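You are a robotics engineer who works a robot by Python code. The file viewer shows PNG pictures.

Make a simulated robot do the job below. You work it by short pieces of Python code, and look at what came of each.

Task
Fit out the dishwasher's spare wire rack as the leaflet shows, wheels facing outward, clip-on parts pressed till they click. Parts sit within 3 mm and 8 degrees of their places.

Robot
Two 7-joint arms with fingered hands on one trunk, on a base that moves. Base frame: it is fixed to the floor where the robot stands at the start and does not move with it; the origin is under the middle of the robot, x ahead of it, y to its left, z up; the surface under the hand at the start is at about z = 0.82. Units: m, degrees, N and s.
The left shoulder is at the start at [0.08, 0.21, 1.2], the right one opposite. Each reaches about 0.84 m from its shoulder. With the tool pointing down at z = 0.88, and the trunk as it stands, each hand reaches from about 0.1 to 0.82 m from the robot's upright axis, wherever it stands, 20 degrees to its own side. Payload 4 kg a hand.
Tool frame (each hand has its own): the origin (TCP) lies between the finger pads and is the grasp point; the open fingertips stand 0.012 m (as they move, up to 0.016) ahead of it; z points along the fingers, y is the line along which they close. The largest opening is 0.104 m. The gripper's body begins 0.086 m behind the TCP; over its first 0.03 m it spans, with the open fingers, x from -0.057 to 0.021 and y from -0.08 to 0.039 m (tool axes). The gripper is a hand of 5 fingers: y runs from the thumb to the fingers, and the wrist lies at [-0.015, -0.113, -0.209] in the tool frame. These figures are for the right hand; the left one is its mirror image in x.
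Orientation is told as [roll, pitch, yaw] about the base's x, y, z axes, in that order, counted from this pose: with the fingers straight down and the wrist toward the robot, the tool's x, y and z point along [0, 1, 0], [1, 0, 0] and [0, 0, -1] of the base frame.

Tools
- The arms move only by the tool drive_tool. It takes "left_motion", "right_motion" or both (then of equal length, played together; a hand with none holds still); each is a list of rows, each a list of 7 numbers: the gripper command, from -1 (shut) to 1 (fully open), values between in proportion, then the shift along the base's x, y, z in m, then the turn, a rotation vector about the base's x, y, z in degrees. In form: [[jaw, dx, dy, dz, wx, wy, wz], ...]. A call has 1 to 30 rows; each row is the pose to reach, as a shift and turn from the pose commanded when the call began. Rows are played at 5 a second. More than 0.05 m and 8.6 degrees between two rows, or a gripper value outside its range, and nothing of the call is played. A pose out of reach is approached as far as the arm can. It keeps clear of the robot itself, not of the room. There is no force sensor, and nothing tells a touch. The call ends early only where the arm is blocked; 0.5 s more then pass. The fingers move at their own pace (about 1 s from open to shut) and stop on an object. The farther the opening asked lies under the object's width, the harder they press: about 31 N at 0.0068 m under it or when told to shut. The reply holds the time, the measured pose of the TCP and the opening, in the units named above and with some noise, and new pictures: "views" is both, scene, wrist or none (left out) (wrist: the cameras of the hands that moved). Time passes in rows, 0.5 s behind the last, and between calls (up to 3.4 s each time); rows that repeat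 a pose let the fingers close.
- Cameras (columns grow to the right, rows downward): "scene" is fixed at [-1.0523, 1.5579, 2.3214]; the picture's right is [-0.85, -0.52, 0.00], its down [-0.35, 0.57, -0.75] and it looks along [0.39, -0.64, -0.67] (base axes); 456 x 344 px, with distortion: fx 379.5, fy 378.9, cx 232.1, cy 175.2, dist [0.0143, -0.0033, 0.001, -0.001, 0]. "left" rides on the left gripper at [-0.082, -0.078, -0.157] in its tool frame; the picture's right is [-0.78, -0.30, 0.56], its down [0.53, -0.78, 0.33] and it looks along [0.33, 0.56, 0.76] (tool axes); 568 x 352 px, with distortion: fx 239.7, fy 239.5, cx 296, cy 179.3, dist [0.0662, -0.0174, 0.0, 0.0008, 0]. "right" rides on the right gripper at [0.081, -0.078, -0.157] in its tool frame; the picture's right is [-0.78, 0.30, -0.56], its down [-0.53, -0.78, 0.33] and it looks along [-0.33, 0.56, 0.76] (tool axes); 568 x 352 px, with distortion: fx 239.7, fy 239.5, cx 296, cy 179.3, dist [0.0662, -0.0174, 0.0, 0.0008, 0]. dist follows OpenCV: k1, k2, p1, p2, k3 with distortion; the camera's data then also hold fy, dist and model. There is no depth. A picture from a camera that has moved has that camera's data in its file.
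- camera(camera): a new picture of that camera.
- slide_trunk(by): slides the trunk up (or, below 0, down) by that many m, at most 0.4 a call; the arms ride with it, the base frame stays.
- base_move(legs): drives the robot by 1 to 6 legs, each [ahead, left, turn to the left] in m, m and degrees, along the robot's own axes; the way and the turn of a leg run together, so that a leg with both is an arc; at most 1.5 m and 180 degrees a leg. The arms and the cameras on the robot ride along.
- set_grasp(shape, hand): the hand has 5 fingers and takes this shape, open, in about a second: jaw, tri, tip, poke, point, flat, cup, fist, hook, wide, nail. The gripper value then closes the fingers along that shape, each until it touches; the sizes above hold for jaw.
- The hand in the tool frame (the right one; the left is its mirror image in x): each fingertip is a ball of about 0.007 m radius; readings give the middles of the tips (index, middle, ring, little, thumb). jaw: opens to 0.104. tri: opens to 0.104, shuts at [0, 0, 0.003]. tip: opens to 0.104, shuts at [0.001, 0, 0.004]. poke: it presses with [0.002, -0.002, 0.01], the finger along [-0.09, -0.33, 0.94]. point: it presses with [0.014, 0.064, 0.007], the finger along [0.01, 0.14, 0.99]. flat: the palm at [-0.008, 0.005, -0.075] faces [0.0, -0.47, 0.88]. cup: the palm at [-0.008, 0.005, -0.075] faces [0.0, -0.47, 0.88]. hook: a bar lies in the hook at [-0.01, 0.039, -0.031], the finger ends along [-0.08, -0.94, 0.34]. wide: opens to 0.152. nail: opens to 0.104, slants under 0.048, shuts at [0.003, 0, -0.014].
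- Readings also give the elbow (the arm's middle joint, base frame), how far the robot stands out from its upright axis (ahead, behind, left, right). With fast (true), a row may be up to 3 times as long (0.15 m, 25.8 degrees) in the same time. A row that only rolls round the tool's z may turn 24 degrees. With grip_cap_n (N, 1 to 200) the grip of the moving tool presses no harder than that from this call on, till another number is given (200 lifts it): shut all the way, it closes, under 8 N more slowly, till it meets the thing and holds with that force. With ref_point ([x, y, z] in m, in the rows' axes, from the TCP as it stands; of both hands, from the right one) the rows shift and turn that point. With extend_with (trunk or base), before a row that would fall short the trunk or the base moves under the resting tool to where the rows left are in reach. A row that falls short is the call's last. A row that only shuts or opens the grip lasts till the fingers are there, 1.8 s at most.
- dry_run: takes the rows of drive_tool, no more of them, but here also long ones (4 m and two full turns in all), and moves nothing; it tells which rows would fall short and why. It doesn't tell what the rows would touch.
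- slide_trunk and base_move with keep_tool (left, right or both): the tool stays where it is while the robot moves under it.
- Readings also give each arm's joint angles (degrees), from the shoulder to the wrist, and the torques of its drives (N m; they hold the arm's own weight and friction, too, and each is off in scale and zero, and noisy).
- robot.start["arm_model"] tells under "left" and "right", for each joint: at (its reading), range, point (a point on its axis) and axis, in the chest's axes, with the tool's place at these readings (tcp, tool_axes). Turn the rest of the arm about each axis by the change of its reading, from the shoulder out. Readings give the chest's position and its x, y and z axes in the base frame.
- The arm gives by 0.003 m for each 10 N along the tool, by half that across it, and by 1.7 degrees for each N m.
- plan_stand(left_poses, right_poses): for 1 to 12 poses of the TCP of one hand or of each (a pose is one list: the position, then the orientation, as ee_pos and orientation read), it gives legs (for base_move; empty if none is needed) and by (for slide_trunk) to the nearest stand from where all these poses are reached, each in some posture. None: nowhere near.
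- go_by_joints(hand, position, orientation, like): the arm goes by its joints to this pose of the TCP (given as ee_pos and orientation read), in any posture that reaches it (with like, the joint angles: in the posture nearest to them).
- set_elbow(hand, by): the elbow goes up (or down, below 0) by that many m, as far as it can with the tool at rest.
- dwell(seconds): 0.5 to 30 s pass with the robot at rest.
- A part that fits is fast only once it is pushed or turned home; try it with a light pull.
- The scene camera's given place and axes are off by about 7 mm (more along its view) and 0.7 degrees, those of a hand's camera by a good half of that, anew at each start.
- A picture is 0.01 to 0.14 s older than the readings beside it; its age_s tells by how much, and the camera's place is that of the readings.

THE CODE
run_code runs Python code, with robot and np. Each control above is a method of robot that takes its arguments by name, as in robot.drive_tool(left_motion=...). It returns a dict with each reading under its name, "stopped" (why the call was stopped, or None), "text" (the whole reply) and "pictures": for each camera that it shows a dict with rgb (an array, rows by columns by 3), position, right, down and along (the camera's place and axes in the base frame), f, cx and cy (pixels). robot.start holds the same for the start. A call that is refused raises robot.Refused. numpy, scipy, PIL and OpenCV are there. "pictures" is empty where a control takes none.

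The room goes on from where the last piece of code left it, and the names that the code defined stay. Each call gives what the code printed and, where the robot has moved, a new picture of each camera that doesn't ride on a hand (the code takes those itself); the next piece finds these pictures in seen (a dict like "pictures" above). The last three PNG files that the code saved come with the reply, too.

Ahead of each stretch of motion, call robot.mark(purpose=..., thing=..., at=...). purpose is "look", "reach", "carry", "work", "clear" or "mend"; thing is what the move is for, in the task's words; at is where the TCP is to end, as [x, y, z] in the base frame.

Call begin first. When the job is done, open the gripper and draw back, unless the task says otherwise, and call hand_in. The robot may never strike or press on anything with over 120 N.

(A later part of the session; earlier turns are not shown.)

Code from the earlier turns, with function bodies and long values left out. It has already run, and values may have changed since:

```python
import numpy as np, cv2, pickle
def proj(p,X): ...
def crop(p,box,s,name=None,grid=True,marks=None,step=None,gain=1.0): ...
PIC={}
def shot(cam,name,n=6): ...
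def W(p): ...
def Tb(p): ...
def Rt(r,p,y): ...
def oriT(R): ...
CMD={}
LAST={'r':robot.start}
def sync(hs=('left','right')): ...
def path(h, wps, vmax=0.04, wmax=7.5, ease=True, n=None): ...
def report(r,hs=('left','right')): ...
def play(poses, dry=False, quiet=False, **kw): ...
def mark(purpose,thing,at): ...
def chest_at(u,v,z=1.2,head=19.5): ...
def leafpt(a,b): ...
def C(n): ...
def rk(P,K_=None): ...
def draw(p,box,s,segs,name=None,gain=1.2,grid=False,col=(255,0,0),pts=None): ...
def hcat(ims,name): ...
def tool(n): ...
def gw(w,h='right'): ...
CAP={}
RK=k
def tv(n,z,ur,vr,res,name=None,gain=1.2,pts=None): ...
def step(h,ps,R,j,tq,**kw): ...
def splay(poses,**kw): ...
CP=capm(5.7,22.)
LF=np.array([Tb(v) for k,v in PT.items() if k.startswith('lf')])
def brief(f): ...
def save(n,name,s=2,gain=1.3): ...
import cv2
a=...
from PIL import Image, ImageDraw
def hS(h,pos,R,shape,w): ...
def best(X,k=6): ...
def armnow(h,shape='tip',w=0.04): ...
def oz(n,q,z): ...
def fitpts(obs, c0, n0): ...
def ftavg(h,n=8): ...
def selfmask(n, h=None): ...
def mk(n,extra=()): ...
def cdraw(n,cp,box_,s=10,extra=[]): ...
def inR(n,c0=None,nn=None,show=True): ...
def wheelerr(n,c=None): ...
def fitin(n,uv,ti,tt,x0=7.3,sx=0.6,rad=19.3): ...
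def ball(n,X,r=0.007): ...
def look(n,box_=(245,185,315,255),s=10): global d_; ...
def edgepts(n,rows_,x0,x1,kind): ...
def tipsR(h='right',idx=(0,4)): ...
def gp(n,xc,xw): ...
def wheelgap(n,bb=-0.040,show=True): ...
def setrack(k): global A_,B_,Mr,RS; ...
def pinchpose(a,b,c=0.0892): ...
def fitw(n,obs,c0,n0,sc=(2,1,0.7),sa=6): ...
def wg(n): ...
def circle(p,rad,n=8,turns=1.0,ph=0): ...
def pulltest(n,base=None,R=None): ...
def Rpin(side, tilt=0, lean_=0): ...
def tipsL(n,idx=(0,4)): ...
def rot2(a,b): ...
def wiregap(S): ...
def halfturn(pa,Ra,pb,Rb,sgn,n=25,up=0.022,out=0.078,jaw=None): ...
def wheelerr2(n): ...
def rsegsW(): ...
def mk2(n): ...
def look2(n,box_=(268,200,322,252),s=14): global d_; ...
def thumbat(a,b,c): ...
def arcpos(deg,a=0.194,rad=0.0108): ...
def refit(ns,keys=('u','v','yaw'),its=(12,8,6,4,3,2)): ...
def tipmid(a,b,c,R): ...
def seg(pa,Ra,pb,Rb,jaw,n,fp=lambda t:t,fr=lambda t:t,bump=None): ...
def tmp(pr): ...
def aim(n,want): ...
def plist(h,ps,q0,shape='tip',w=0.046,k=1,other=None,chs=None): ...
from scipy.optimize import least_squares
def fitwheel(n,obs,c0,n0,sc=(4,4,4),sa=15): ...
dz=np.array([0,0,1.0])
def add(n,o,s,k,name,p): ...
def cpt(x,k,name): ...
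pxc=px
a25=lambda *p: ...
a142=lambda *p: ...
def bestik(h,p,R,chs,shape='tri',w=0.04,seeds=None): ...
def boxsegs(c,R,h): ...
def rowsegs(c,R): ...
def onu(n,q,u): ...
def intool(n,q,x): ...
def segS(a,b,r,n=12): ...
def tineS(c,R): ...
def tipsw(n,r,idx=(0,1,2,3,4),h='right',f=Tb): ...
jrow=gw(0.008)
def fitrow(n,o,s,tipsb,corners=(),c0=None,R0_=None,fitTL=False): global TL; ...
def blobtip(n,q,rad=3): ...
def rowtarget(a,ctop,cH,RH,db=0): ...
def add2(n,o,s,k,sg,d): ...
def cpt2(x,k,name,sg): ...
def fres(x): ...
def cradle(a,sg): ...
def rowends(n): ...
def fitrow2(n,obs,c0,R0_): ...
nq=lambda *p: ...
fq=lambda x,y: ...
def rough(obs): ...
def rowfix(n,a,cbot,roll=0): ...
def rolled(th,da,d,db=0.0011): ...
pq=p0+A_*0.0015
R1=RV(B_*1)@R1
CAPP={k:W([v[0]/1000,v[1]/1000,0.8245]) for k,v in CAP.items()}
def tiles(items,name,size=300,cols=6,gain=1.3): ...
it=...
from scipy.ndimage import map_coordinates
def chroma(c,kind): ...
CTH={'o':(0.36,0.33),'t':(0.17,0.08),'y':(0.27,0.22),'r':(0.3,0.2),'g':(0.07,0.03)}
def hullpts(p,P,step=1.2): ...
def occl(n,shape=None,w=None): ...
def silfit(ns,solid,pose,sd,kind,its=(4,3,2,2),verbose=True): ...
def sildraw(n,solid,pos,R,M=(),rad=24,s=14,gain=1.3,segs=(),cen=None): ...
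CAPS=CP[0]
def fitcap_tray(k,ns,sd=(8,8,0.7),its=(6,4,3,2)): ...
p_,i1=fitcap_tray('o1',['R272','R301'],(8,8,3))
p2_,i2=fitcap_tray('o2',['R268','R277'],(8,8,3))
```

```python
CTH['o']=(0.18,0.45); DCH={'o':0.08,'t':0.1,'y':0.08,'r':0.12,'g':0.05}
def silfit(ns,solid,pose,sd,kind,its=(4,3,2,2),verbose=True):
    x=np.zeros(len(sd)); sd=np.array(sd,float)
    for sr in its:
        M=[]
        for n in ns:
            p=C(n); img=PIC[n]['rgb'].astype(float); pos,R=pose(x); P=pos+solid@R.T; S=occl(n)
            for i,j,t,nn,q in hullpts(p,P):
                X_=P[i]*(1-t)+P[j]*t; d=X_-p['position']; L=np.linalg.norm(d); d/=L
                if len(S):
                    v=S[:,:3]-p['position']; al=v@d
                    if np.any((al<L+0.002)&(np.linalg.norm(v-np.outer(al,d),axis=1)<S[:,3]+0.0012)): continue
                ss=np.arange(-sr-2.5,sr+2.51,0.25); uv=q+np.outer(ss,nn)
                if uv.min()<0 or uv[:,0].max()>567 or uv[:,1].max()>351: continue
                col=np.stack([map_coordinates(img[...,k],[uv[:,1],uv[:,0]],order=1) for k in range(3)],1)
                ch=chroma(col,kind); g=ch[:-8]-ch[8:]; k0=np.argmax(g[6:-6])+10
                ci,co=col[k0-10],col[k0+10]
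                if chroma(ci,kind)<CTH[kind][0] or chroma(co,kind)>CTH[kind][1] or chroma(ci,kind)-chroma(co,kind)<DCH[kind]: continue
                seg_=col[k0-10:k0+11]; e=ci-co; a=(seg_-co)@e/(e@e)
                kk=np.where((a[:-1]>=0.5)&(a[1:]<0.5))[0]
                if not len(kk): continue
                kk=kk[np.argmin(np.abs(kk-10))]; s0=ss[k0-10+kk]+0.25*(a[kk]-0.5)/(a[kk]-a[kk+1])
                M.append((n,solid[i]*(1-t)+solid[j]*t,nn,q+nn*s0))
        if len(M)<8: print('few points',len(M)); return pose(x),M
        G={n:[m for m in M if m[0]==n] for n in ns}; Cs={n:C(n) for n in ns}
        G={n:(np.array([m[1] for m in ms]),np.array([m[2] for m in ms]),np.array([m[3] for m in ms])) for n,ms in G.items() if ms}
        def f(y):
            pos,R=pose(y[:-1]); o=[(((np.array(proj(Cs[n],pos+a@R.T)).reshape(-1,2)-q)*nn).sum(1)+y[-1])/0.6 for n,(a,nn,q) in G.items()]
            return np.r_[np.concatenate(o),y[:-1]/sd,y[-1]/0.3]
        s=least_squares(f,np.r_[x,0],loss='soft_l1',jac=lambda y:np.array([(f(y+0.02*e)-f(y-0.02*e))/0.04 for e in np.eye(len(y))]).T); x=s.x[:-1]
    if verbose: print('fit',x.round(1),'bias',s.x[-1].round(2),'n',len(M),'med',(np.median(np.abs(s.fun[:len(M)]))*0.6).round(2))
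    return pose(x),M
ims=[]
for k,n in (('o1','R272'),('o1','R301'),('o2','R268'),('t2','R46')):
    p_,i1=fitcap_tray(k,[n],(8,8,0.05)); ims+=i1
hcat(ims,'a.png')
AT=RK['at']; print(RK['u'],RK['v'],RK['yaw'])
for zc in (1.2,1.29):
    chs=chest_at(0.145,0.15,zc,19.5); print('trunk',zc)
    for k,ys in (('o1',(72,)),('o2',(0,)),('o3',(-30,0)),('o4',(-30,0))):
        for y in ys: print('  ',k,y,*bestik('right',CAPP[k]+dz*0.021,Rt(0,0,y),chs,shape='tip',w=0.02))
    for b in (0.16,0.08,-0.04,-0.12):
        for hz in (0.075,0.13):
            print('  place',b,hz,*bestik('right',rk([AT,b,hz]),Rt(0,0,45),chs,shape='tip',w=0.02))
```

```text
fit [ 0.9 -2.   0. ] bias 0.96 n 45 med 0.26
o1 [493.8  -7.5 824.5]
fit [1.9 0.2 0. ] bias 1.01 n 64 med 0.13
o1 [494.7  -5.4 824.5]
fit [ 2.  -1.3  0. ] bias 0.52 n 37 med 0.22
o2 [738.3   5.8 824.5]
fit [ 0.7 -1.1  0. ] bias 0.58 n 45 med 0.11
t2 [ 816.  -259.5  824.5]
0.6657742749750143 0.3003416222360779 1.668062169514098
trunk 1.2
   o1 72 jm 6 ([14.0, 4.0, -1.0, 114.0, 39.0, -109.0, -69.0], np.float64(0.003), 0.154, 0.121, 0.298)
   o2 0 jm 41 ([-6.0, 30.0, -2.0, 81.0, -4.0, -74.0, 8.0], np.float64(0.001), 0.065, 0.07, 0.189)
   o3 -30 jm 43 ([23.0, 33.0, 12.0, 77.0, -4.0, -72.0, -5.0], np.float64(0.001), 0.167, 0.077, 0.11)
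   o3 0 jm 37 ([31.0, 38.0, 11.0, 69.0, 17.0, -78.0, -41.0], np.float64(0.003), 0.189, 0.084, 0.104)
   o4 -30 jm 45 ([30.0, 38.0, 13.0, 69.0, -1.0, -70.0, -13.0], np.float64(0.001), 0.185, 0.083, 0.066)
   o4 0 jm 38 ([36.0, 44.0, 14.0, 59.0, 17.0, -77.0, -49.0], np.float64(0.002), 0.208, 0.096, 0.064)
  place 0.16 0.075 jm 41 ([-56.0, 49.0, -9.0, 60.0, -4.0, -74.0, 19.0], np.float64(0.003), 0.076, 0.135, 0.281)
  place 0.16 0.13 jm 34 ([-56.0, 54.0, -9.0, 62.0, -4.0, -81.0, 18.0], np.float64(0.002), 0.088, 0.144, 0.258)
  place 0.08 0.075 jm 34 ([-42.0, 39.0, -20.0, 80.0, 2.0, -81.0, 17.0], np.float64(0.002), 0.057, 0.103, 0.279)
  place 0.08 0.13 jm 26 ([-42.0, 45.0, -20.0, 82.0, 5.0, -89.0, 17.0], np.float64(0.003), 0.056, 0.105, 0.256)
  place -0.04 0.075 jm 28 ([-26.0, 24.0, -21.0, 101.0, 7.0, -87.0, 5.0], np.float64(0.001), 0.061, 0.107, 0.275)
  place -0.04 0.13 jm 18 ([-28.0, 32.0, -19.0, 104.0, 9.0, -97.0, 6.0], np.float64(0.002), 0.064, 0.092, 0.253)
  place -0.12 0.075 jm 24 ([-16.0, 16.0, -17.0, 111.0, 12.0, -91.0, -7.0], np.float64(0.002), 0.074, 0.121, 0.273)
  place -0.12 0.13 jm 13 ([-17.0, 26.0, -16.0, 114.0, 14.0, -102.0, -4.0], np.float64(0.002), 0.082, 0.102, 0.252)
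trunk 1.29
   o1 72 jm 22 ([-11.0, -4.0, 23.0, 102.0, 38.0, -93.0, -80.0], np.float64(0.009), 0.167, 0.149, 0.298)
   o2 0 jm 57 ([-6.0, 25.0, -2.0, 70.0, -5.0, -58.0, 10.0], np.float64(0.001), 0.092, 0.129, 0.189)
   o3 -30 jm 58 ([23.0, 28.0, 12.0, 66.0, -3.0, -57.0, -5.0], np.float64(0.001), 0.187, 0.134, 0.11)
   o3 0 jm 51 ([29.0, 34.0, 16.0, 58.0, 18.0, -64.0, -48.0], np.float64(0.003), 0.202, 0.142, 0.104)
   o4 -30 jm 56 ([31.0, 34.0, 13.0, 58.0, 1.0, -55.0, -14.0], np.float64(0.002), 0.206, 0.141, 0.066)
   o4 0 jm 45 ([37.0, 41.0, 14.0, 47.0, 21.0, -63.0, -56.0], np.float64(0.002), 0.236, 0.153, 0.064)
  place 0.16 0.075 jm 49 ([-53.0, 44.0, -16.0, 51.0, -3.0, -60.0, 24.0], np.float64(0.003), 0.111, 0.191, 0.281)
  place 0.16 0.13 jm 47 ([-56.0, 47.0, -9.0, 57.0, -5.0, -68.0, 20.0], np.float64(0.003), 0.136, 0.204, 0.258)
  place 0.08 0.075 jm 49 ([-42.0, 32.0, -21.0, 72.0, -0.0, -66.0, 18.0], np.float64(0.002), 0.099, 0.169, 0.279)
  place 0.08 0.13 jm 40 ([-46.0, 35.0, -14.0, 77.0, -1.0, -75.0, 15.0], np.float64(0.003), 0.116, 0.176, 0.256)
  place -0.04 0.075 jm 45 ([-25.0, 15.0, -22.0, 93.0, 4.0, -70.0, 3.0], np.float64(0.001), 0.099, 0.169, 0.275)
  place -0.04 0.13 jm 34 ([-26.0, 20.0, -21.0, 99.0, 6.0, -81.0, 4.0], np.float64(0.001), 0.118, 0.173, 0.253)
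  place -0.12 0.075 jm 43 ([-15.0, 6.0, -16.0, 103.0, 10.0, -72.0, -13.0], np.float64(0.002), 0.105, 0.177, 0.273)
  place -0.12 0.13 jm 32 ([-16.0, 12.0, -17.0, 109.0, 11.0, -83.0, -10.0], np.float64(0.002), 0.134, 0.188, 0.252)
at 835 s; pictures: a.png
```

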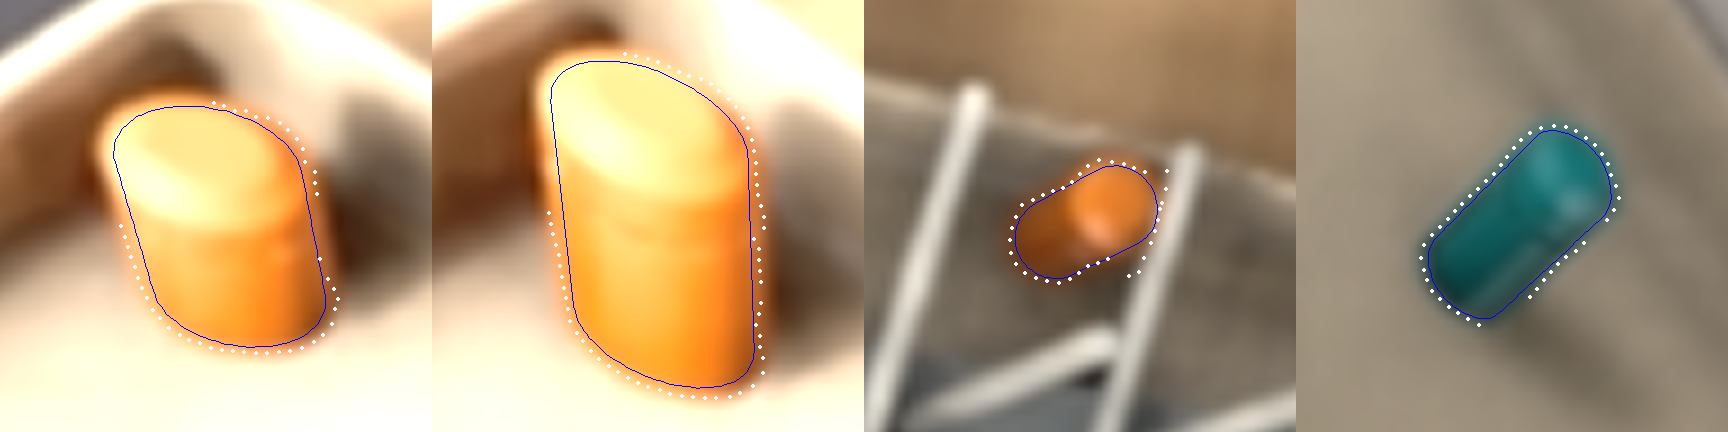

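```python
import inspect
for nm in ['sgo','splay','play','path','plist','shot','force','step','fitcap_tray']:
    print('==',nm); 
    try: brief(globals()[nm])
    except Exception as e: print(e)
shot('right','R308'); shot('left','L207'); shot('scene','S_308')
save('R308','a.png'); save('L207','b.png'); save('S_308','c.png')
```

```text
== sgo
sgo : splay h path h, wps vmax, wmax call4 build_ma build_tu build_ma kw dict_mer call1 RET

== splay
splay : okdry poses call1 play poses build_tu build_ma kw dict_mer call1 RET

== play
play : max <code object <genexpr> at make_fun poses values|self call0 get_iter call0 call1 =>n; poses items|self call0 get_iter h v swap build_ma swap get_iter for_iter unpack_s =>h, v; h, v v -1 [] build_li n len v call1 - * + map_add jump_bac =>poses; =>h; =>v; dry to_bool pop_jump max 1 int np ceil|self n 30 / call1 call1 call2 =>k; robot dry_run () build_ma poses items|self call0 get_iter h v swap build_ma swap get_iter for_iter unpack_s =>h, v; h '_motion' + rows h, v None None -1 build_sl [] None None k build_sl [] None None -1 build_sl [] call2 map_add jump_bac swap =>v; =>h; dict_mer call1 =>r; print r 'text' [] call1 r RET range 0 n 30 call3 get_iter for_iter =>i; robot drive_tool () build_ma poses items|self call0 get_iter h v swap build_ma swap get_iter for_iter unpack_s =>h, v; h '_motion' + rows h, v i, i 30 + binary_s call2 map_add jump_bac swap =>v; =>h; dict_mer kw dict_mer call1 =>r; poses items|self call0 get_iter for_iter unpack_s =>h, v; v, i i 30 + binary_s -1 [] =>w, w; 0 [] w 1 [] build_tu CMD h =>; w 2 [] JAW h =>; jump_bac r 'stopped' [] to_bool pop_jump jump_bac print 'STOPPED' r 'text' [] None 600 binary_s call2 jump_for r LAST 'r' =>; quiet to_bool pop_jump report r list poses call1 call2 r RET swap swap =>v; =>h; reraise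 swap swap =>v; =>h; reraise swap swap =>v; =>h; reraise

== path
path : CMD h [] 0 [] build_li wps get_iter w swap build_li swap get_iter for_iter =>w; np array|self w 0 [] float call2 list_app jump_bac swap =>w; + =>P; CMD h [] 1 [] build_li wps get_iter w swap build_li swap get_iter for_iter =>w, w; 1 [] list_app jump_bac swap =>w; + =>Rs; JAW h [] build_li wps get_iter w swap build_li swap get_iter for_iter =>w, w; 2 [] list_app jump_bac swap =>w; + =>J; range len wps call1 call1 get_iter i swap build_li swap get_iter for_iter =>i; max np linalg norm|self P, i 1 + [] P, i [] - call1 vmax / np degrees|self Rot from_matrix|self Rs, i 1 + [] Rs, i [] T @ call1 magnitude|self call0 call1 wmax / 0.001 call3 list_app jump_bac =>L; =>i; np r_ 0 np cumsum|self L call1 build_tu [] =>S; n pop_jump max 1 int np ceil|self S -1 [] ease to_bool pop_jump S -1 [] 2 bool(>) pop_jump 1.0 jump_for 0 + 1e-06 - call1 call1 call2 =>n; np ones|self n call1 =>w; ease to_bool pop_jump n 3 bool(>) pop_jump 0.5 copy w 0 =>; w -1 =>; np cumsum|self w call1 w sum|self call0 / S -1 [] * =>s, S; -1 [] s -1 =>; Slerp S Rot from_matrix|self Rs call1 call2 =>sl; np array|self P call1 =>P; s get_iter t k swap build_li swap get_iter for_iter =>t; np array|self range 3 call1 get_iter k swap build_li swap get_iter for_iter =>k; np interp|self t, S P None None build_sl k build_tu [] call3 list_app jump_bac swap =>k; call1 sl min t, S -1 [] call2 call1 as_matrix|self call0 float np interp|self t, S J call3 call1 build_tu list_app jump_bac swap =>k; =>t; RET swap swap =>w; reraise sw

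== plist
plist : chs copy to_bool pop_jump chestnow call0 =>chs; np array|self q0 float call2 =>q; list range 0 len ps call1 k call3 call1 len ps call1 1 - k % to_bool pop_jump len ps call1 1 - build_li jump_for build_li + get_iter extended for_iter =>i; ps, i [] None 2 binary_s unpack_s =>p, R; ik2 h, p R, chs q call5 unpack_s =>q, e; =>P; hS h, p R, shape w call5 =>Sh; armS P call1 =>Sa; np r_ Sh, Sa build_tu [] =>S; print i rkinv p call1 1000 * round|self 0 call1 'room %.3f tab %.3f rackH min roomgap S call1 values|self call0 call1 tablegap S 0.82 call2 rackgap Sh call1 np isscalar|self wiregap Sh call1 call1 to_bool pop_jump wiregap Sh call1 jump_for wiregap Sh call1 0 [] rackgap Sa call1 build_tu % other pop_jump 'oth %.3f' gap S other call2 0 [] % jump_for '' 'e %.3f' e % q round|self 0 call1 call6 extended jump_bac q RET

== shot
shot : range n call1 get_iter i swap build_li swap get_iter for_iter =>i; robot camera|self cam ('camera',) call1 list_app jump_bac =>ps; =>i; ps get_iter r swap build_li swap get_iter for_iter =>r, r; 'pictures' [] cam [] list_app jump_bac =>pp; =>r; dict pp -1 [] call1 =>p; np mean|self pp get_iter q swap build_li swap get_iter for_iter =>q, q; 'rgb' [] astype|self np float32 call1 list_app jump_bac swap =>q; 0 call2 p 'rgb' =>; ('position', 'right', 'do get_iter for_iter =>k; np mean|self pp get_iter q swap build_li swap get_iter for_iter =>q, q; k [] list_app jump_bac swap =>q; 0 call2 p, k =>; jump_bac cam, p 'cam' =>; ('left_ee_pos', 'left_ori get_iter for_iter =>k; k, ps -1 [] contains pop_jump jump_bac np mean|self ps get_iter r swap build_li swap get_iter for_iter =>r, r; k [] list_app jump_bac swap =>r; 0 call2 p, k =>; jump_bac p PIC name =>; p RET swap swap =>i; reraise swap swap =>r; reraise swap swap =>q; reraise swap swap =>q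; reraise swap swap =>r; reraise

== force
force : jac h, r h '_joint angles' + [] call2 =>J; np array|self r, h '_joint torques' + [] call1 np array|self tq0 call1 - =>d; np array|self build_li (1, 1, 1, 1.3, 3, 3, 3) list_ext call1 =>w; Tb np linalg lstsq|self J T w None None build_sl None build_tu [] * d, w * None ('rcond',) call3 0 [] unary_ne call1 round|self 1 call1 RET

== step
step : play h, ps get_iter p swap build_li swap get_iter for_iter =>p, p; R, j build_tu list_app jump_bac swap =>p; build_ma build_tu 'quiet' True build_ma kw dict_mer call1 =>r; meas h 4 call2 =>m; print 'cmd' rkinv ps -1 [] call1 1000.0 * round|self 1 call1 'act' rkinv m 0 [] call1 1000.0 * round|self 1 call1 'F' force h, r tq call3 Rz RK 'yaw' [] call1 @ round|self 1 call1 'w' r, h '_grip_width' + [] r 'left_grip_width' [] r 'stopped' [] call10 r RET swap swap =>p; reraise

== fitcap_tray
fitcap_tray : CAPP k [] copy|self call0 =>c0; silfit ns CAPS c0 build_tu <code object <lambda> at  make_fun set_func sd, k 0 [] its call6 unpack_s unpack_s =>pos, R; =>M; print k Tb pos call1 1000 * round|self 1 call1 call2 pos, ns get_iter n swap build_li swap get_iter for_iter =>n; sildraw n CAPS pos, R M 9 ('s',) call6 list_app jump_bac swap =>n; build_tu RET swap swap =>n; reraise
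at 835 s; pictures: a.png, b.png, c.png
```

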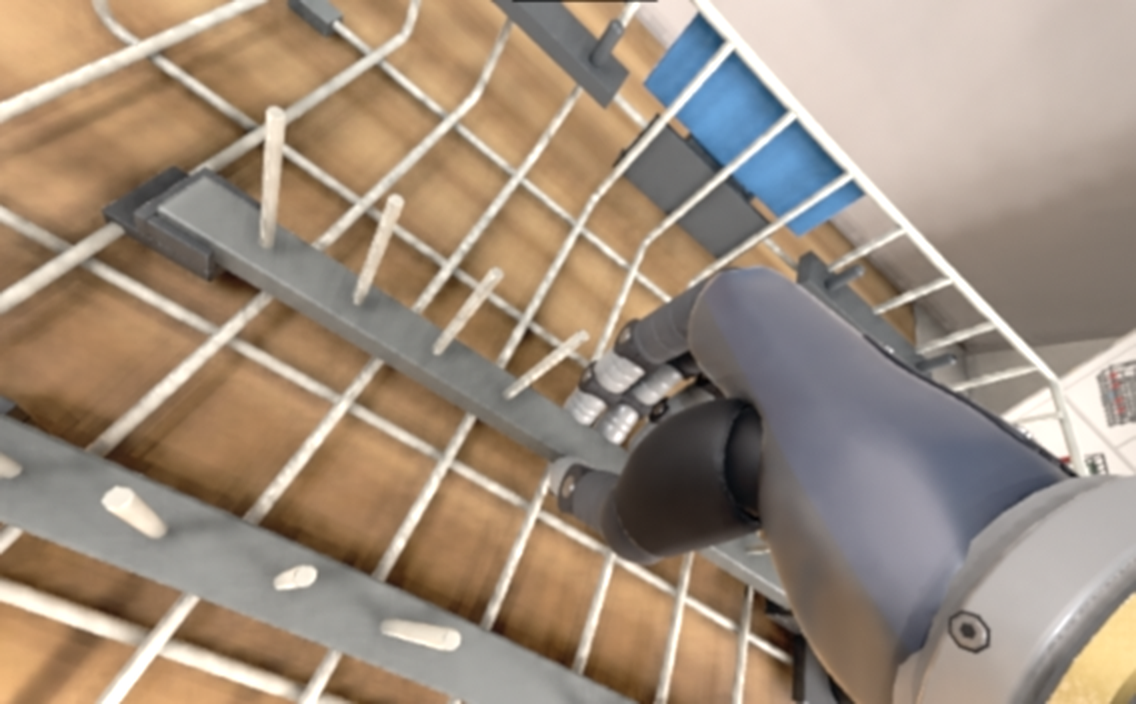

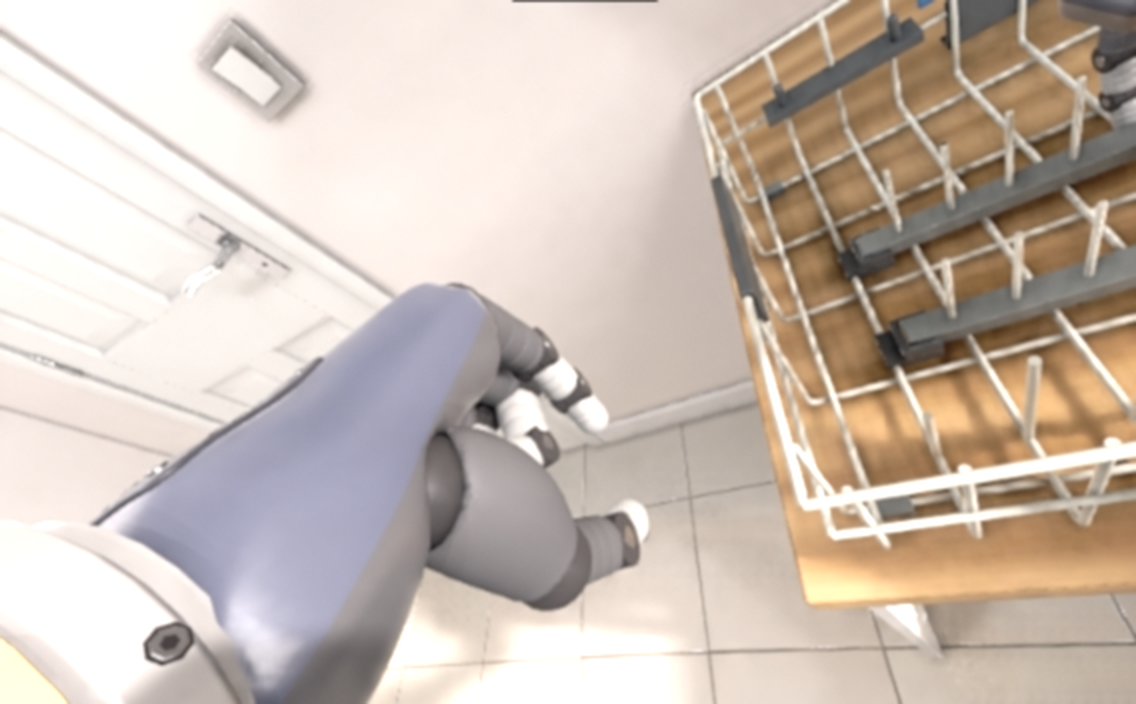

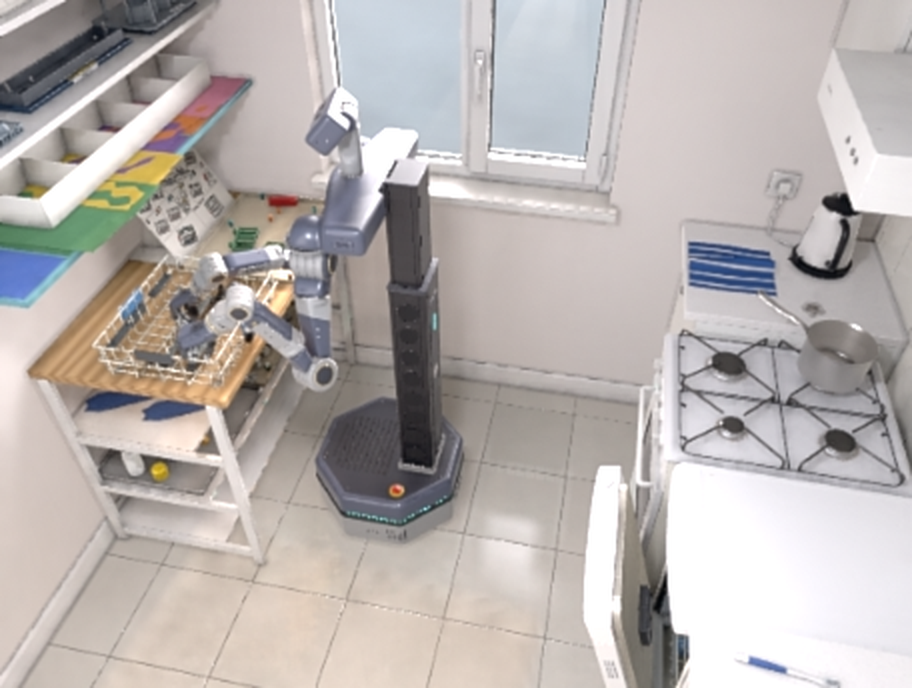

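```python
mark('carry','tine row (second)',pq-dz*0.003)
r0=robot.camera(camera='right'); tq=r0['right_joint torques']
r=step('right',[pq+dz*0.0005,pq-dz*0.002,pq-dz*0.004],R1,jrow,tq)
shot('right','R309'); shot('left','L208')
a=crop(PIC['R309'],(20,40,180,160),5,grid=False); b=crop(PIC['L208'],(400,90,568,200),5,grid=False)
hcat([a,b],'a.png')
```

```text
Traceback (most recent call last):
  File "code545", line 2, in <module>
    r0=robot.camera(camera='right'); tq=r0['right_joint torques']
                                        ~~^^^^^^^^^^^^^^^^^^^^^^^
KeyError: 'right_joint torques'
at 835 s; pictures: none, as the robot has not moved
```

```python
tq=LAST['r']['right_joint torques']
r=step('right',[pq+dz*0.0005,pq-dz*0.002,pq-dz*0.004],R1,jrow,tq)
shot('right','R309'); shot('left','L208')
a=crop(PIC['R309'],(20,40,180,160),5,grid=False); b=crop(PIC['L208'],(400,90,568,200),5,grid=False)
hcat([a,b],'a.png')
```

```text
cmd [20.5  0.4 19.1] act [23.   1.2 25.6] F [-1.2 -0.9  5.8] w 0.0141 0.0317 None
at 836 s; pictures: scene, a.png
```

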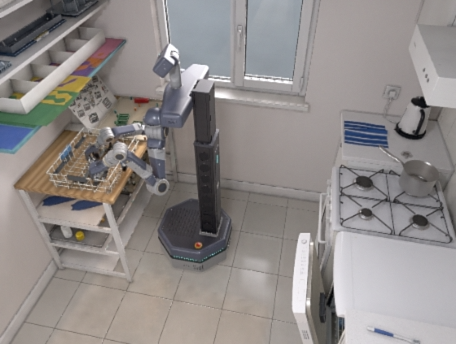

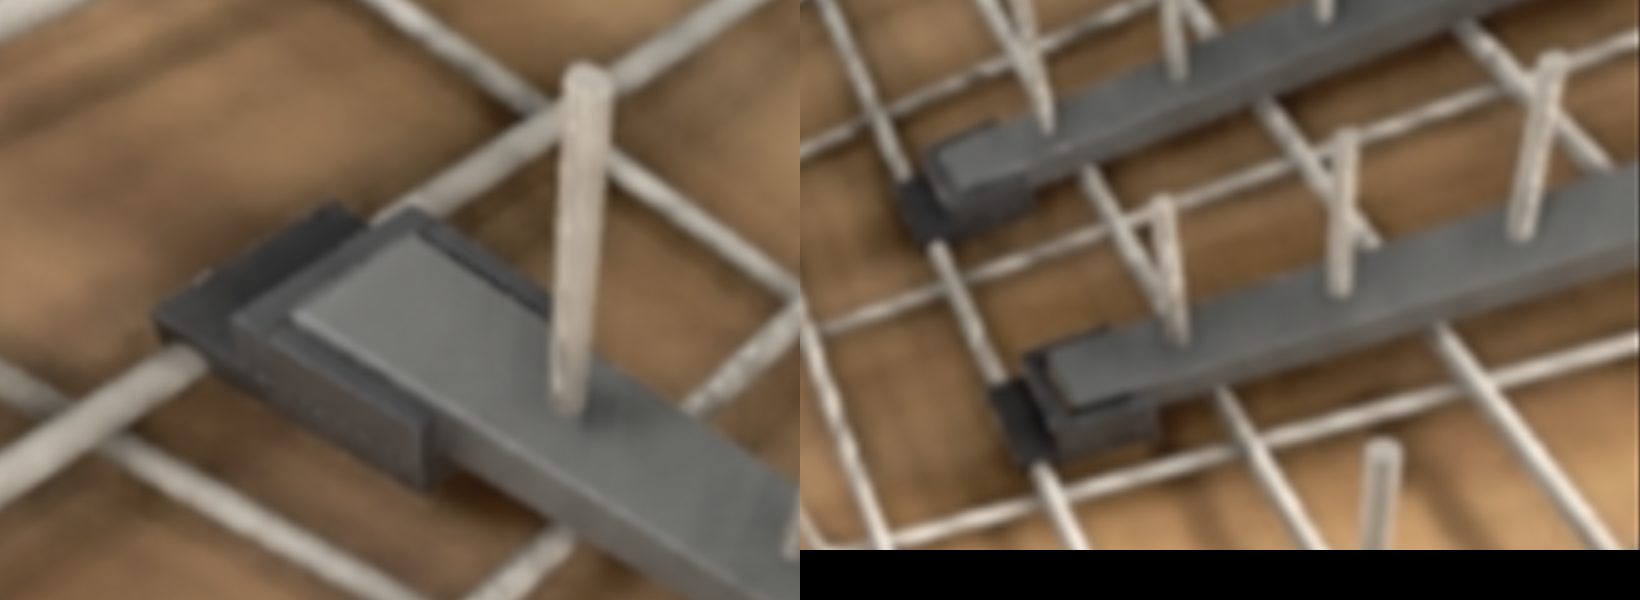

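```python
mark('clear','tine row (second)',pq+dz*0.09)
r=play({'right':[(pq-dz*0.002,R1,gw(0.036)),(pq-dz*0.001,R1,gw(0.036)),(pq+dz*0.006,R1,gw(0.036))]},quiet=True)
print(r['right_grip_width'])
shot('right','R310')
r=robot.slide_trunk(by=0.09); sync(); LAST['r']=r; report(r)
shot('right','R311'); shot('left','L209')
save('R311','a.png'); save('L209','b.png')
```

```text
0.0311
t 839.0 stopped None base [0.0891, 0.1844, 19.6] chest [0.0921, 0.1897, 1.2927]
  left uvz [0.4902 0.5707 1.0936] ori [-2.6 -9.6 15.5] err [ 0.9 -0.4  0.1] [ 0.2 -0.  -0.1] w 0.032 elb [0.21  0.481 1.017] 
    q [91.2, 27.7, -35.6, 128.1, 45.3, -102.2, -7.5] tq [-2.5, 9.02, 2.07, 1.93, 0.18, 0.67, 0.09]
  right uvz [0.6889 0.3001 0.9414] ori [ 1.2 -0.7  3.2] err [-0.4 -1.3  0.6] [0.  0.1 0.1] w 0.034 elb [0.388 0.051 1.065] 
    q [-36.5, 44.4, -14.6, 59.5, -16.1, -75.7, 47.5] tq [0.69, 16.08, -0.47, 4.1, -0.7, 0.23, 0.18]
at 839 s; pictures: scene, a.png, b.png
```

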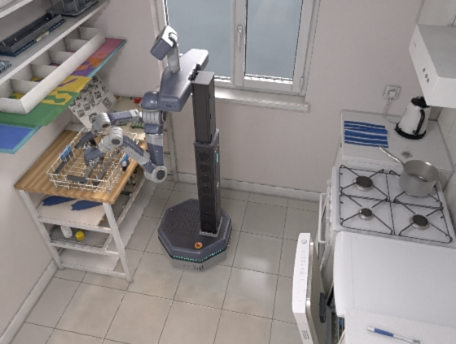

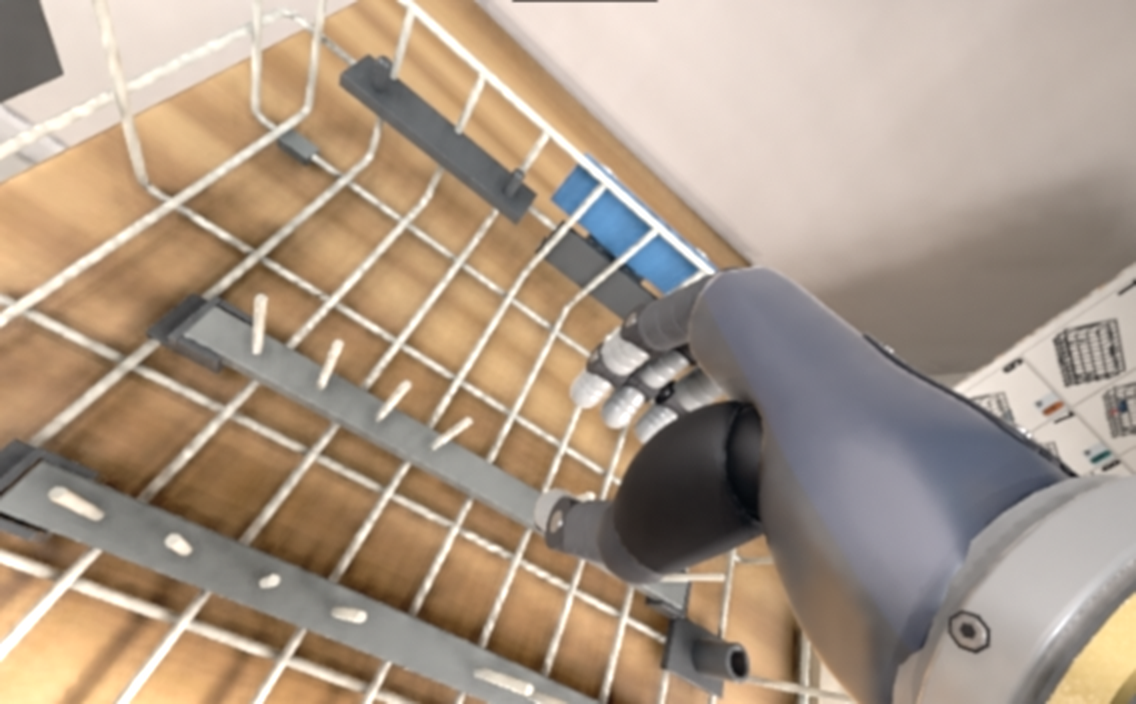

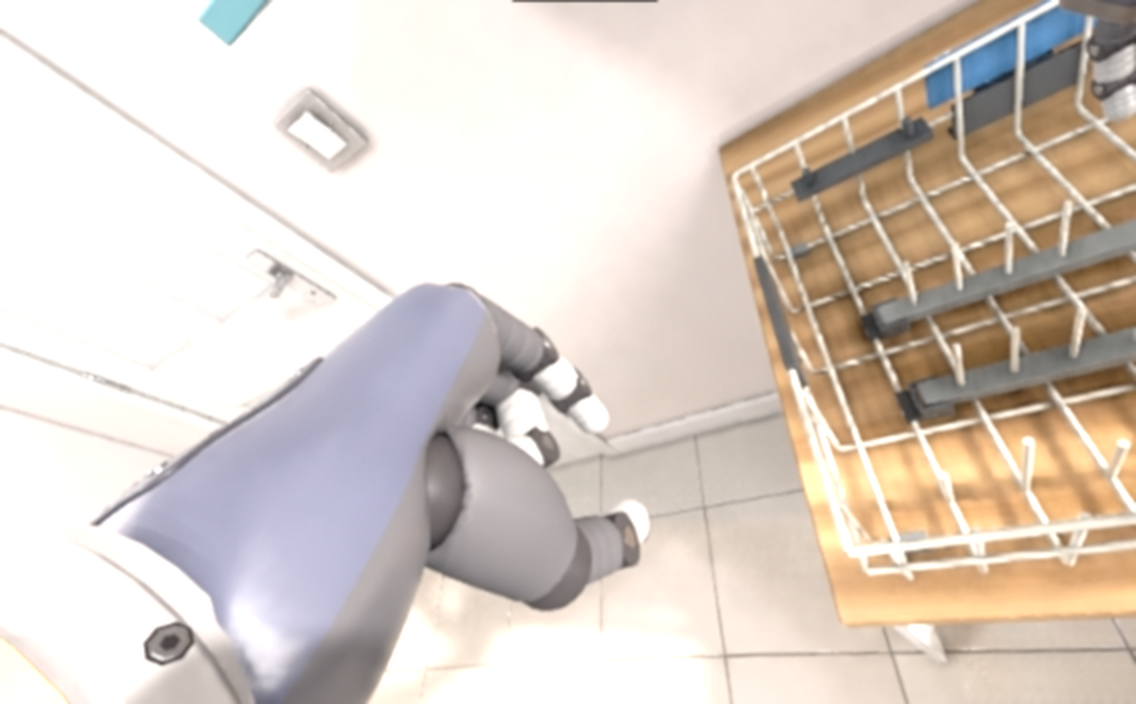

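```python
Xl=W([0.955,-0.21,0.965])
print(best(Xl,12))
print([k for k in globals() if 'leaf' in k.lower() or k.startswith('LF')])
import os; print([f for f in os.listdir('.') if f.endswith('png')][:60])
```

```text
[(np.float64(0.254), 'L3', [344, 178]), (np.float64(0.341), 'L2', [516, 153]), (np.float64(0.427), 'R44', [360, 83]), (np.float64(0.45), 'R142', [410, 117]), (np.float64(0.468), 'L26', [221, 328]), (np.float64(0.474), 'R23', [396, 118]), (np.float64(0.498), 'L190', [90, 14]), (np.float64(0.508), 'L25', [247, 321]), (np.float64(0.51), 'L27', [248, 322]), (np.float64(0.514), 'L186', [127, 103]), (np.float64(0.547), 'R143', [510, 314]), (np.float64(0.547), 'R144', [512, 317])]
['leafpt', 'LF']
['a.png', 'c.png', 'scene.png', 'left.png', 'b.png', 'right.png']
at 839 s; pictures: none, as the robot has not moved
```

```python
save('L3','a.png',s=3,gain=1.0)
print(type(LF)); brief(leafpt)
try: print(LF.keys() if hasattr(LF,'keys') else LF)
except Exception as e: print(e)
```

```text
<class 'numpy.ndarray'>
leafpt : LP0 V 0.212 a - * + LUP b * + RET

[[ 0.97989569 -0.05060731  1.01066153]
 [ 0.9362928  -0.05020463  0.93872262]
 [ 0.9369184  -0.12956625  0.93835169]
 [ 0.93702628 -0.21003021  0.93803144]
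 [ 0.98084982 -0.29069702  1.01062425]
 [ 0.93765673 -0.28986969  0.93755715]
 [ 0.98174706 -0.37184532  1.01048263]
 [ 0.93856179 -0.3705426   0.93695431]
 [ 0.89724712 -0.11120166  0.87049867]
 [ 0.89756129 -0.31159261  0.86687889]
 [ 1.01144593 -0.04378908  1.06942065]
 [ 1.01198284 -0.10788465  1.06956434]
 [ 1.0123911  -0.16737698  1.06970761]
 [ 0.95898828 -0.0820157   0.97684423]
 [ 0.95968163 -0.24205999  0.97639048]
 [ 0.96056026 -0.32237392  0.97612368]
 [ 0.91523089 -0.24185301  0.89921054]]
at 839 s; pictures: a.png
```

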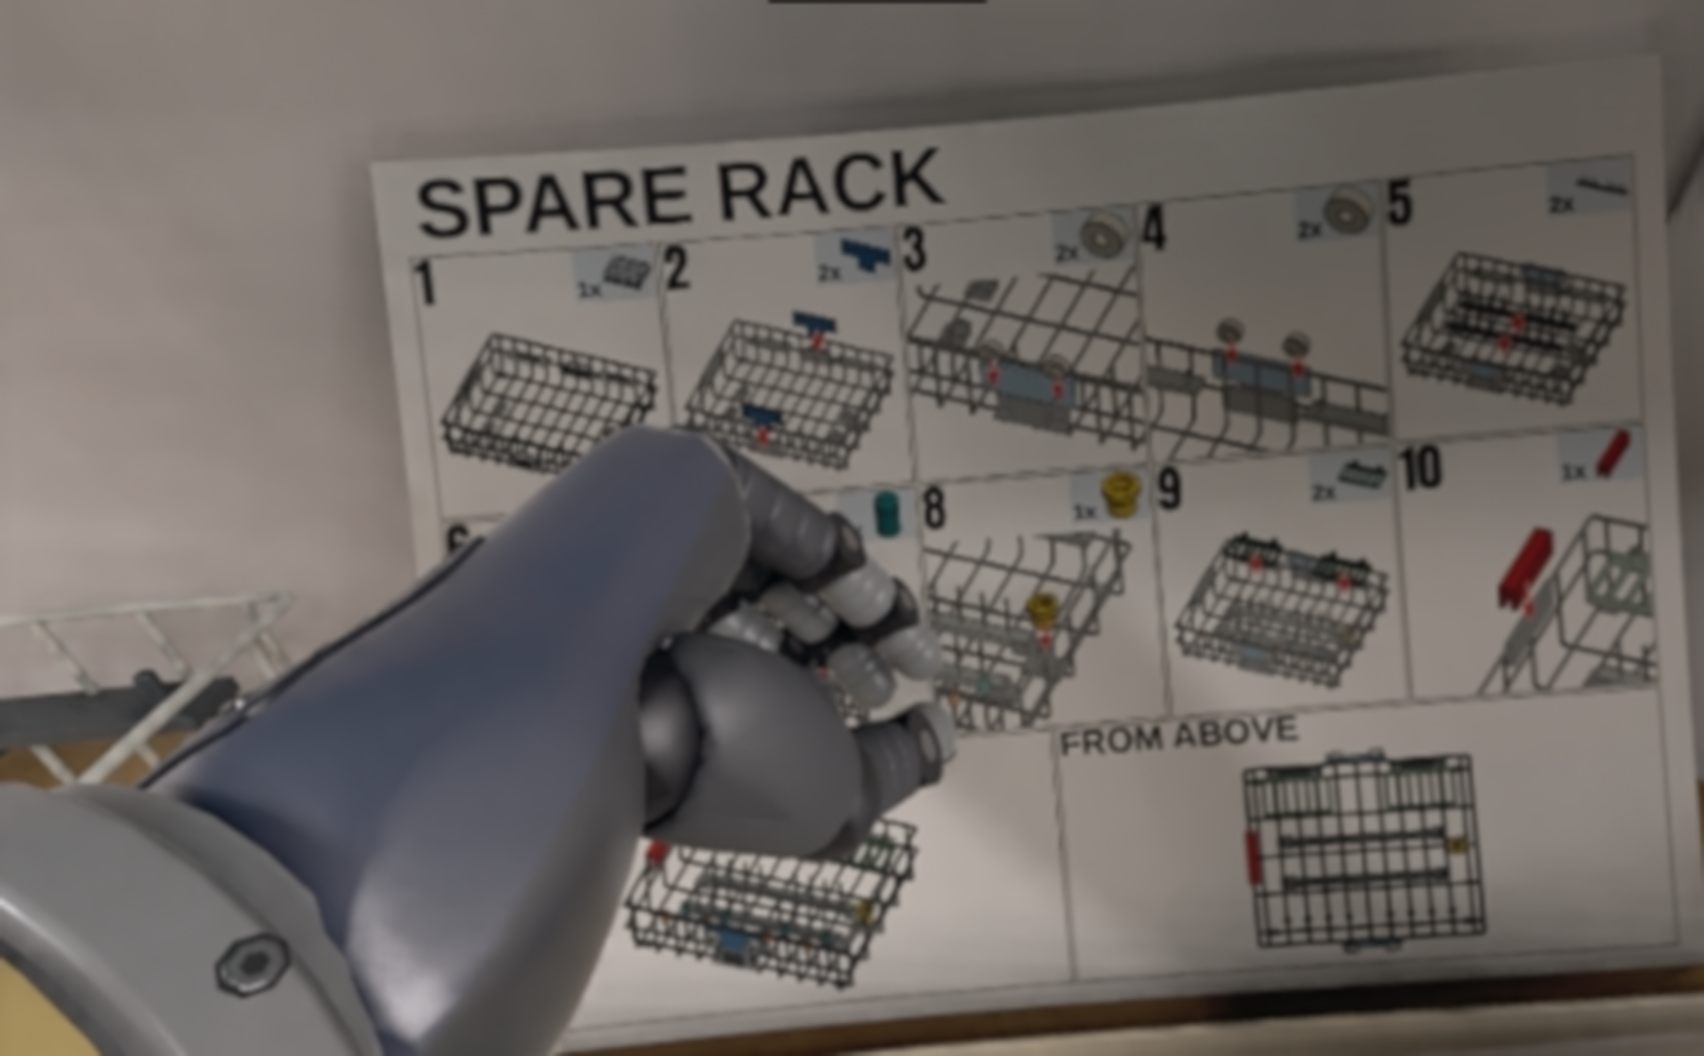

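```python
print(oriT(Rt(0,0,45)))
pc_=CAPP['o2']; print(Tb(pc_))
Rg=Rt(0,0,0)
p0=CMD['right'][0]
wps=[(p0+dz*0.04,CMD['right'][1],gw(0.036))]
q=LAST['r']['right_joint angles']
ps=path('right',[(W([0.70,0.22,0.985]),Rg,gw(0.036)),(W([0.725,0.05,0.985]),Rg,gw(0.036)),(pc_+dz*0.115,Rg,gw(0.032)),(pc_+dz*0.05,Rg,gw(0.030))])
plist('right',ps,q,'tip',0.036,2,armnow('left'))
brief(gw); brief(tipsw)
```

```text
[ 0.  0. 45.]
[0.73632298 0.00708893 0.8245    ]
0 [ 25. -17. 130.] room 0.155 tab 0.119 rackH 0.004 wireH 108.200 rackA 0.104 oth 0.200 e 0.000 [-35.  44. -14.  62. -16. -77.  46.]
2 [ 32. -86. 165.] room 0.129 tab 0.154 rackH 0.039 wireH 115.800 rackA 0.104 oth 0.251 e 0.001 [-28.  41. -12.  74. -15. -85.  38.]
4 [  42. -165.  165.] room 0.119 tab 0.154 rackH 0.039 wireH 108.000 rackA 0.104 oth 0.309 e 0.001 [-20.  36. -10.  82. -12. -85.  27.]
6 [  51. -243.  165.] room 0.109 tab 0.154 rackH 0.043 wireH 100.500 rackA 0.117 oth 0.354 e 0.001 [-11.  33.  -6.  87.  -7. -84.  16.]
8 [  62. -295.  113.] room 0.124 tab 0.103 rackH 0.063 wireH 67.200 rackA 0.122 oth 0.359 e 0.001 [ -5.  28.  -4.  82.  -4. -74.   9.]
10 [  62. -295.   54.] room 0.165 tab 0.044 rackH 0.050 wireH 61.700 rackA 0.103 oth 0.359 e 0.000 [ -5.  25.  -4.  75.  -4. -63.  10.]
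gw : float np clip|self w OPEN h [] / 2 * 1 - -1 1 call3 call1 RET

tipsw : tool n call1 unpack_s =>tp, tR; np array|self r, h '_fingertips' + [] call1 =>ft_; print idx get_iter i swap build_li swap get_iter for_iter =>i, f; tp, tR ft_, i [] @ + call1 1000 * round|self 1 call1 tolist|self call0 list_app jump_bac swap =>i; call1 return_c swap swap =>i; reraise
at 839 s; pictures: none, as the robot has not moved
```

```python
mark('reach','orange cap',pc_+dz*0.016)
r=robot.set_grasp(shape='tip',hand='right'); sync(); LAST['r']=r; report(r,['right'])
ps=path('right',[(W([0.70,0.22,0.985]),Rg,gw(0.06)),(W([0.725,0.05,0.985]),Rg,gw(0.034)),(W([0.7345,0.006,0.935]),Rg,gw(0.030)),(W([0.7345,0.006,0.872]),Rg,gw(0.030))])
r=splay({'right':ps},grip_cap_n=5)
def shotf(cam,name,r=None,shape='tip'):
    p=shot(cam,name); r=r or LAST['r']
    p['ft']=np.array(r[cam+'_fingertips']); p['shape']=shape
    return p
shotf('right','R312')
save('R312','a.png')
tipsw('R312',r)
```

```text
t 839.9 stopped None base [0.0891, 0.1844, 19.6] chest [0.0919, 0.1898, 1.2927]
  right uvz [0.6888 0.2998 0.9424] ori [ 1.2 -0.8  3.2] err [ 0.7 -2.7 -0.4] [-0.1 -0.   0.2] w 0.0984 elb [0.388 0.051 1.065] 
    q [-36.6, 44.4, -14.7, 59.6, -16.2, -75.8, 47.5] tq [0.75, 15.77, -0.41, 4.36, -0.72, 0.31, 0.13]
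t 842.6 stopped None base [0.0891, 0.1844, 19.6] chest [0.0919, 0.1895, 1.2923]
  right uvz [0.7345 0.0043 0.8697] ori [ 0.   0.3 -0.1] err [-0.  -1.7 -2.3] [ 0.   0.3 -0.1] w 0.0305 elb [ 0.331 -0.054  1.014] 
    q [-4.6, 24.0, -3.8, 75.8, -4.4, -63.5, 9.7] tq [0.21, 11.55, -0.97, 4.83, -0.38, 0.55, 0.22]
[[754.7, 8.0, 868.1], [731.8, -2.0, 921.2], [729.6, -17.4, 928.4], [728.4, -28.2, 933.3], [717.3, 6.6, 870.0]]
at 843 s; pictures: scene, a.png
```

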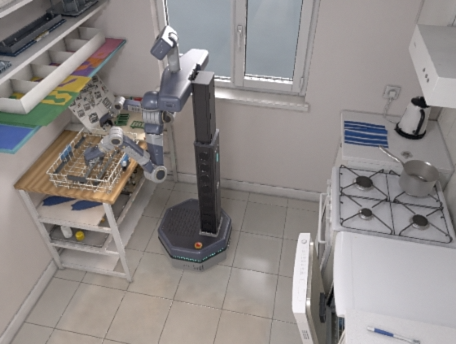

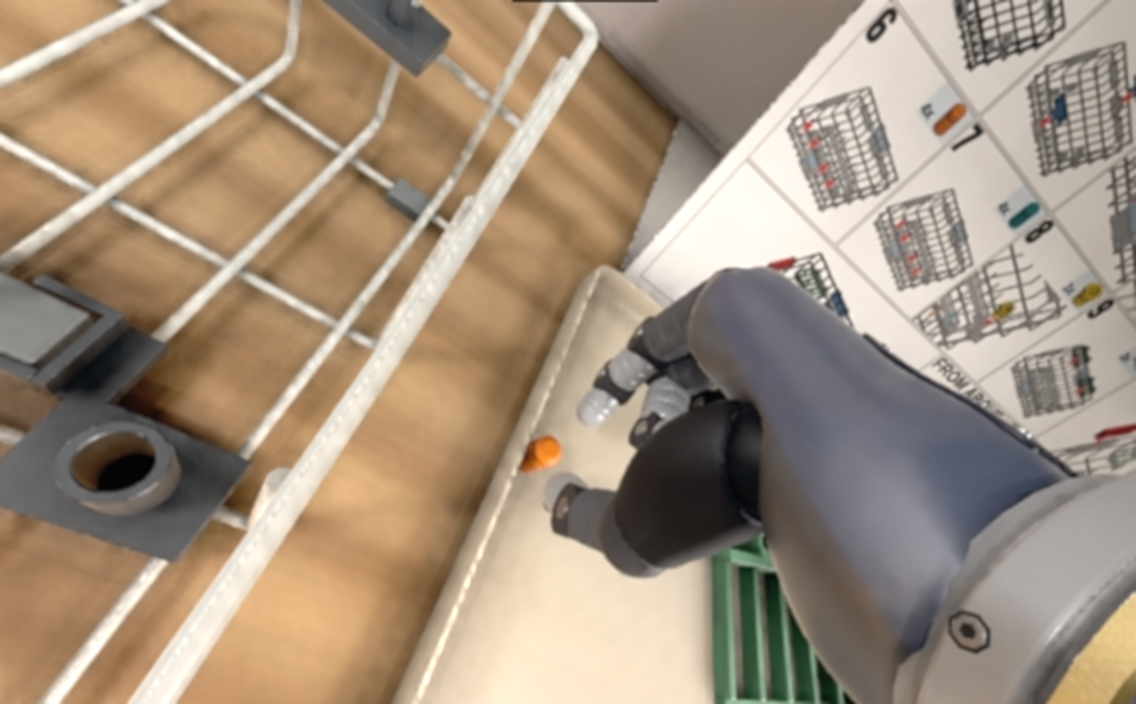

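```python
pos,ims=fitcap_tray('o2',['R312'],(8,8,0.05))
a=crop(PIC['R312'],(230,190,320,270),10,grid=False)
hcat(ims+[a],'a.png')
print(np.array(r['right_fingertips']).round(4))
print(np.array(CAPS).min(0),np.array(CAPS).max(0))
```

```text
fit [ 3.3  1.6 -0. ] bias -0.18 n 50 med 0.76
o2 [739.7   8.7 824.5]
[[ 0.0011  0.0185  0.0032]
 [-0.009  -0.0046 -0.0498]
 [-0.0244 -0.0068 -0.057 ]
 [-0.0352 -0.008  -0.0619]
 [-0.0004 -0.0189  0.0015]]
[-0.0057 -0.0057  0.    ] [0.0057 0.0057 0.022 ]
at 843 s; pictures: a.png
```

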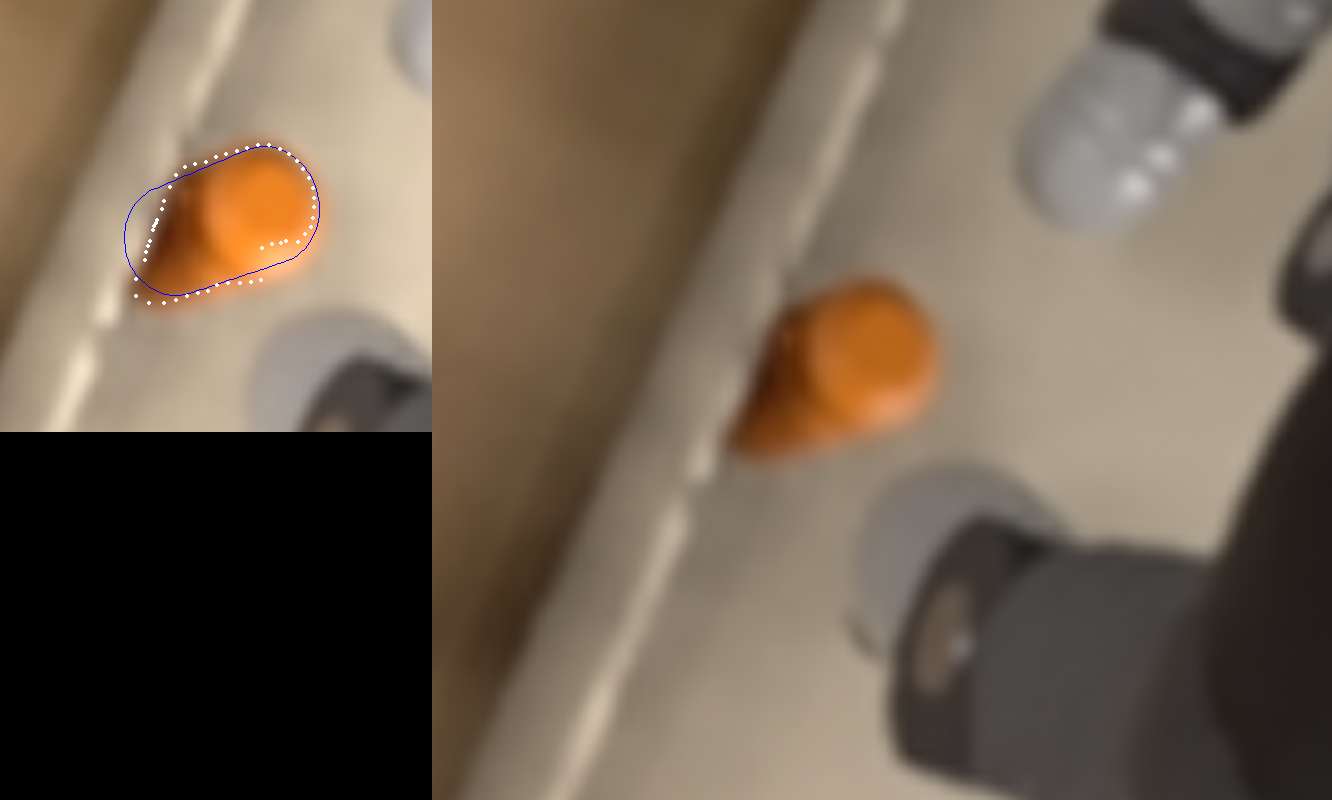

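```python
brief(pxc); brief(oz); brief(tool); brief(C)
q_=pxc((230,190),10,(876-432,352)); print(q_)
X=oz('R312',q_,0.8465); print(X)
tp,tR=tool('R312'); print(Tb(tp))
ft=np.array(r['right_fingertips'])
print([proj(C('R312'),tp+tR@ft[i]) for i in (0,4)])
print(pxc((230,190),10,(1100-432,150)),pxc((230,190),10,(960-432,560)))
```

```text
px : o 0 [] p 0 [] s / + 0.5 - o 1 [] p 1 [] s / + 0.5 - build_tu RET

oz : Tb np ravel|self onz C n call1 q, z call3 call1 call1 RET

tool : isinstance n str call2 to_bool pop_jump PIC n [] jump_for n =>p; toolof adj p np zeros|self 6 call1 isinstance n str call2 to_bool pop_jump DP get|self n call1 call3 call1 RET None call3 call1 RET

C : isinstance n str call2 to_bool pop_jump PIC n [] jump_for n =>p; adj p MOUNT p 'cam' [] [] isinstance n str call2 to_bool pop_jump DP get|self n call1 call3 RET None call3 RET

(273.9, 224.7)
[0.73846794 0.00948314 0.8465    ]
[0.73622815 0.00696315 0.8714086 ]
[array([294.76461248, 203.84211931]), array([282.3943569 , 245.68863431])]
(296.3, 204.5) (282.3, 245.5)
at 843 s; pictures: none, as the robot has not moved
```

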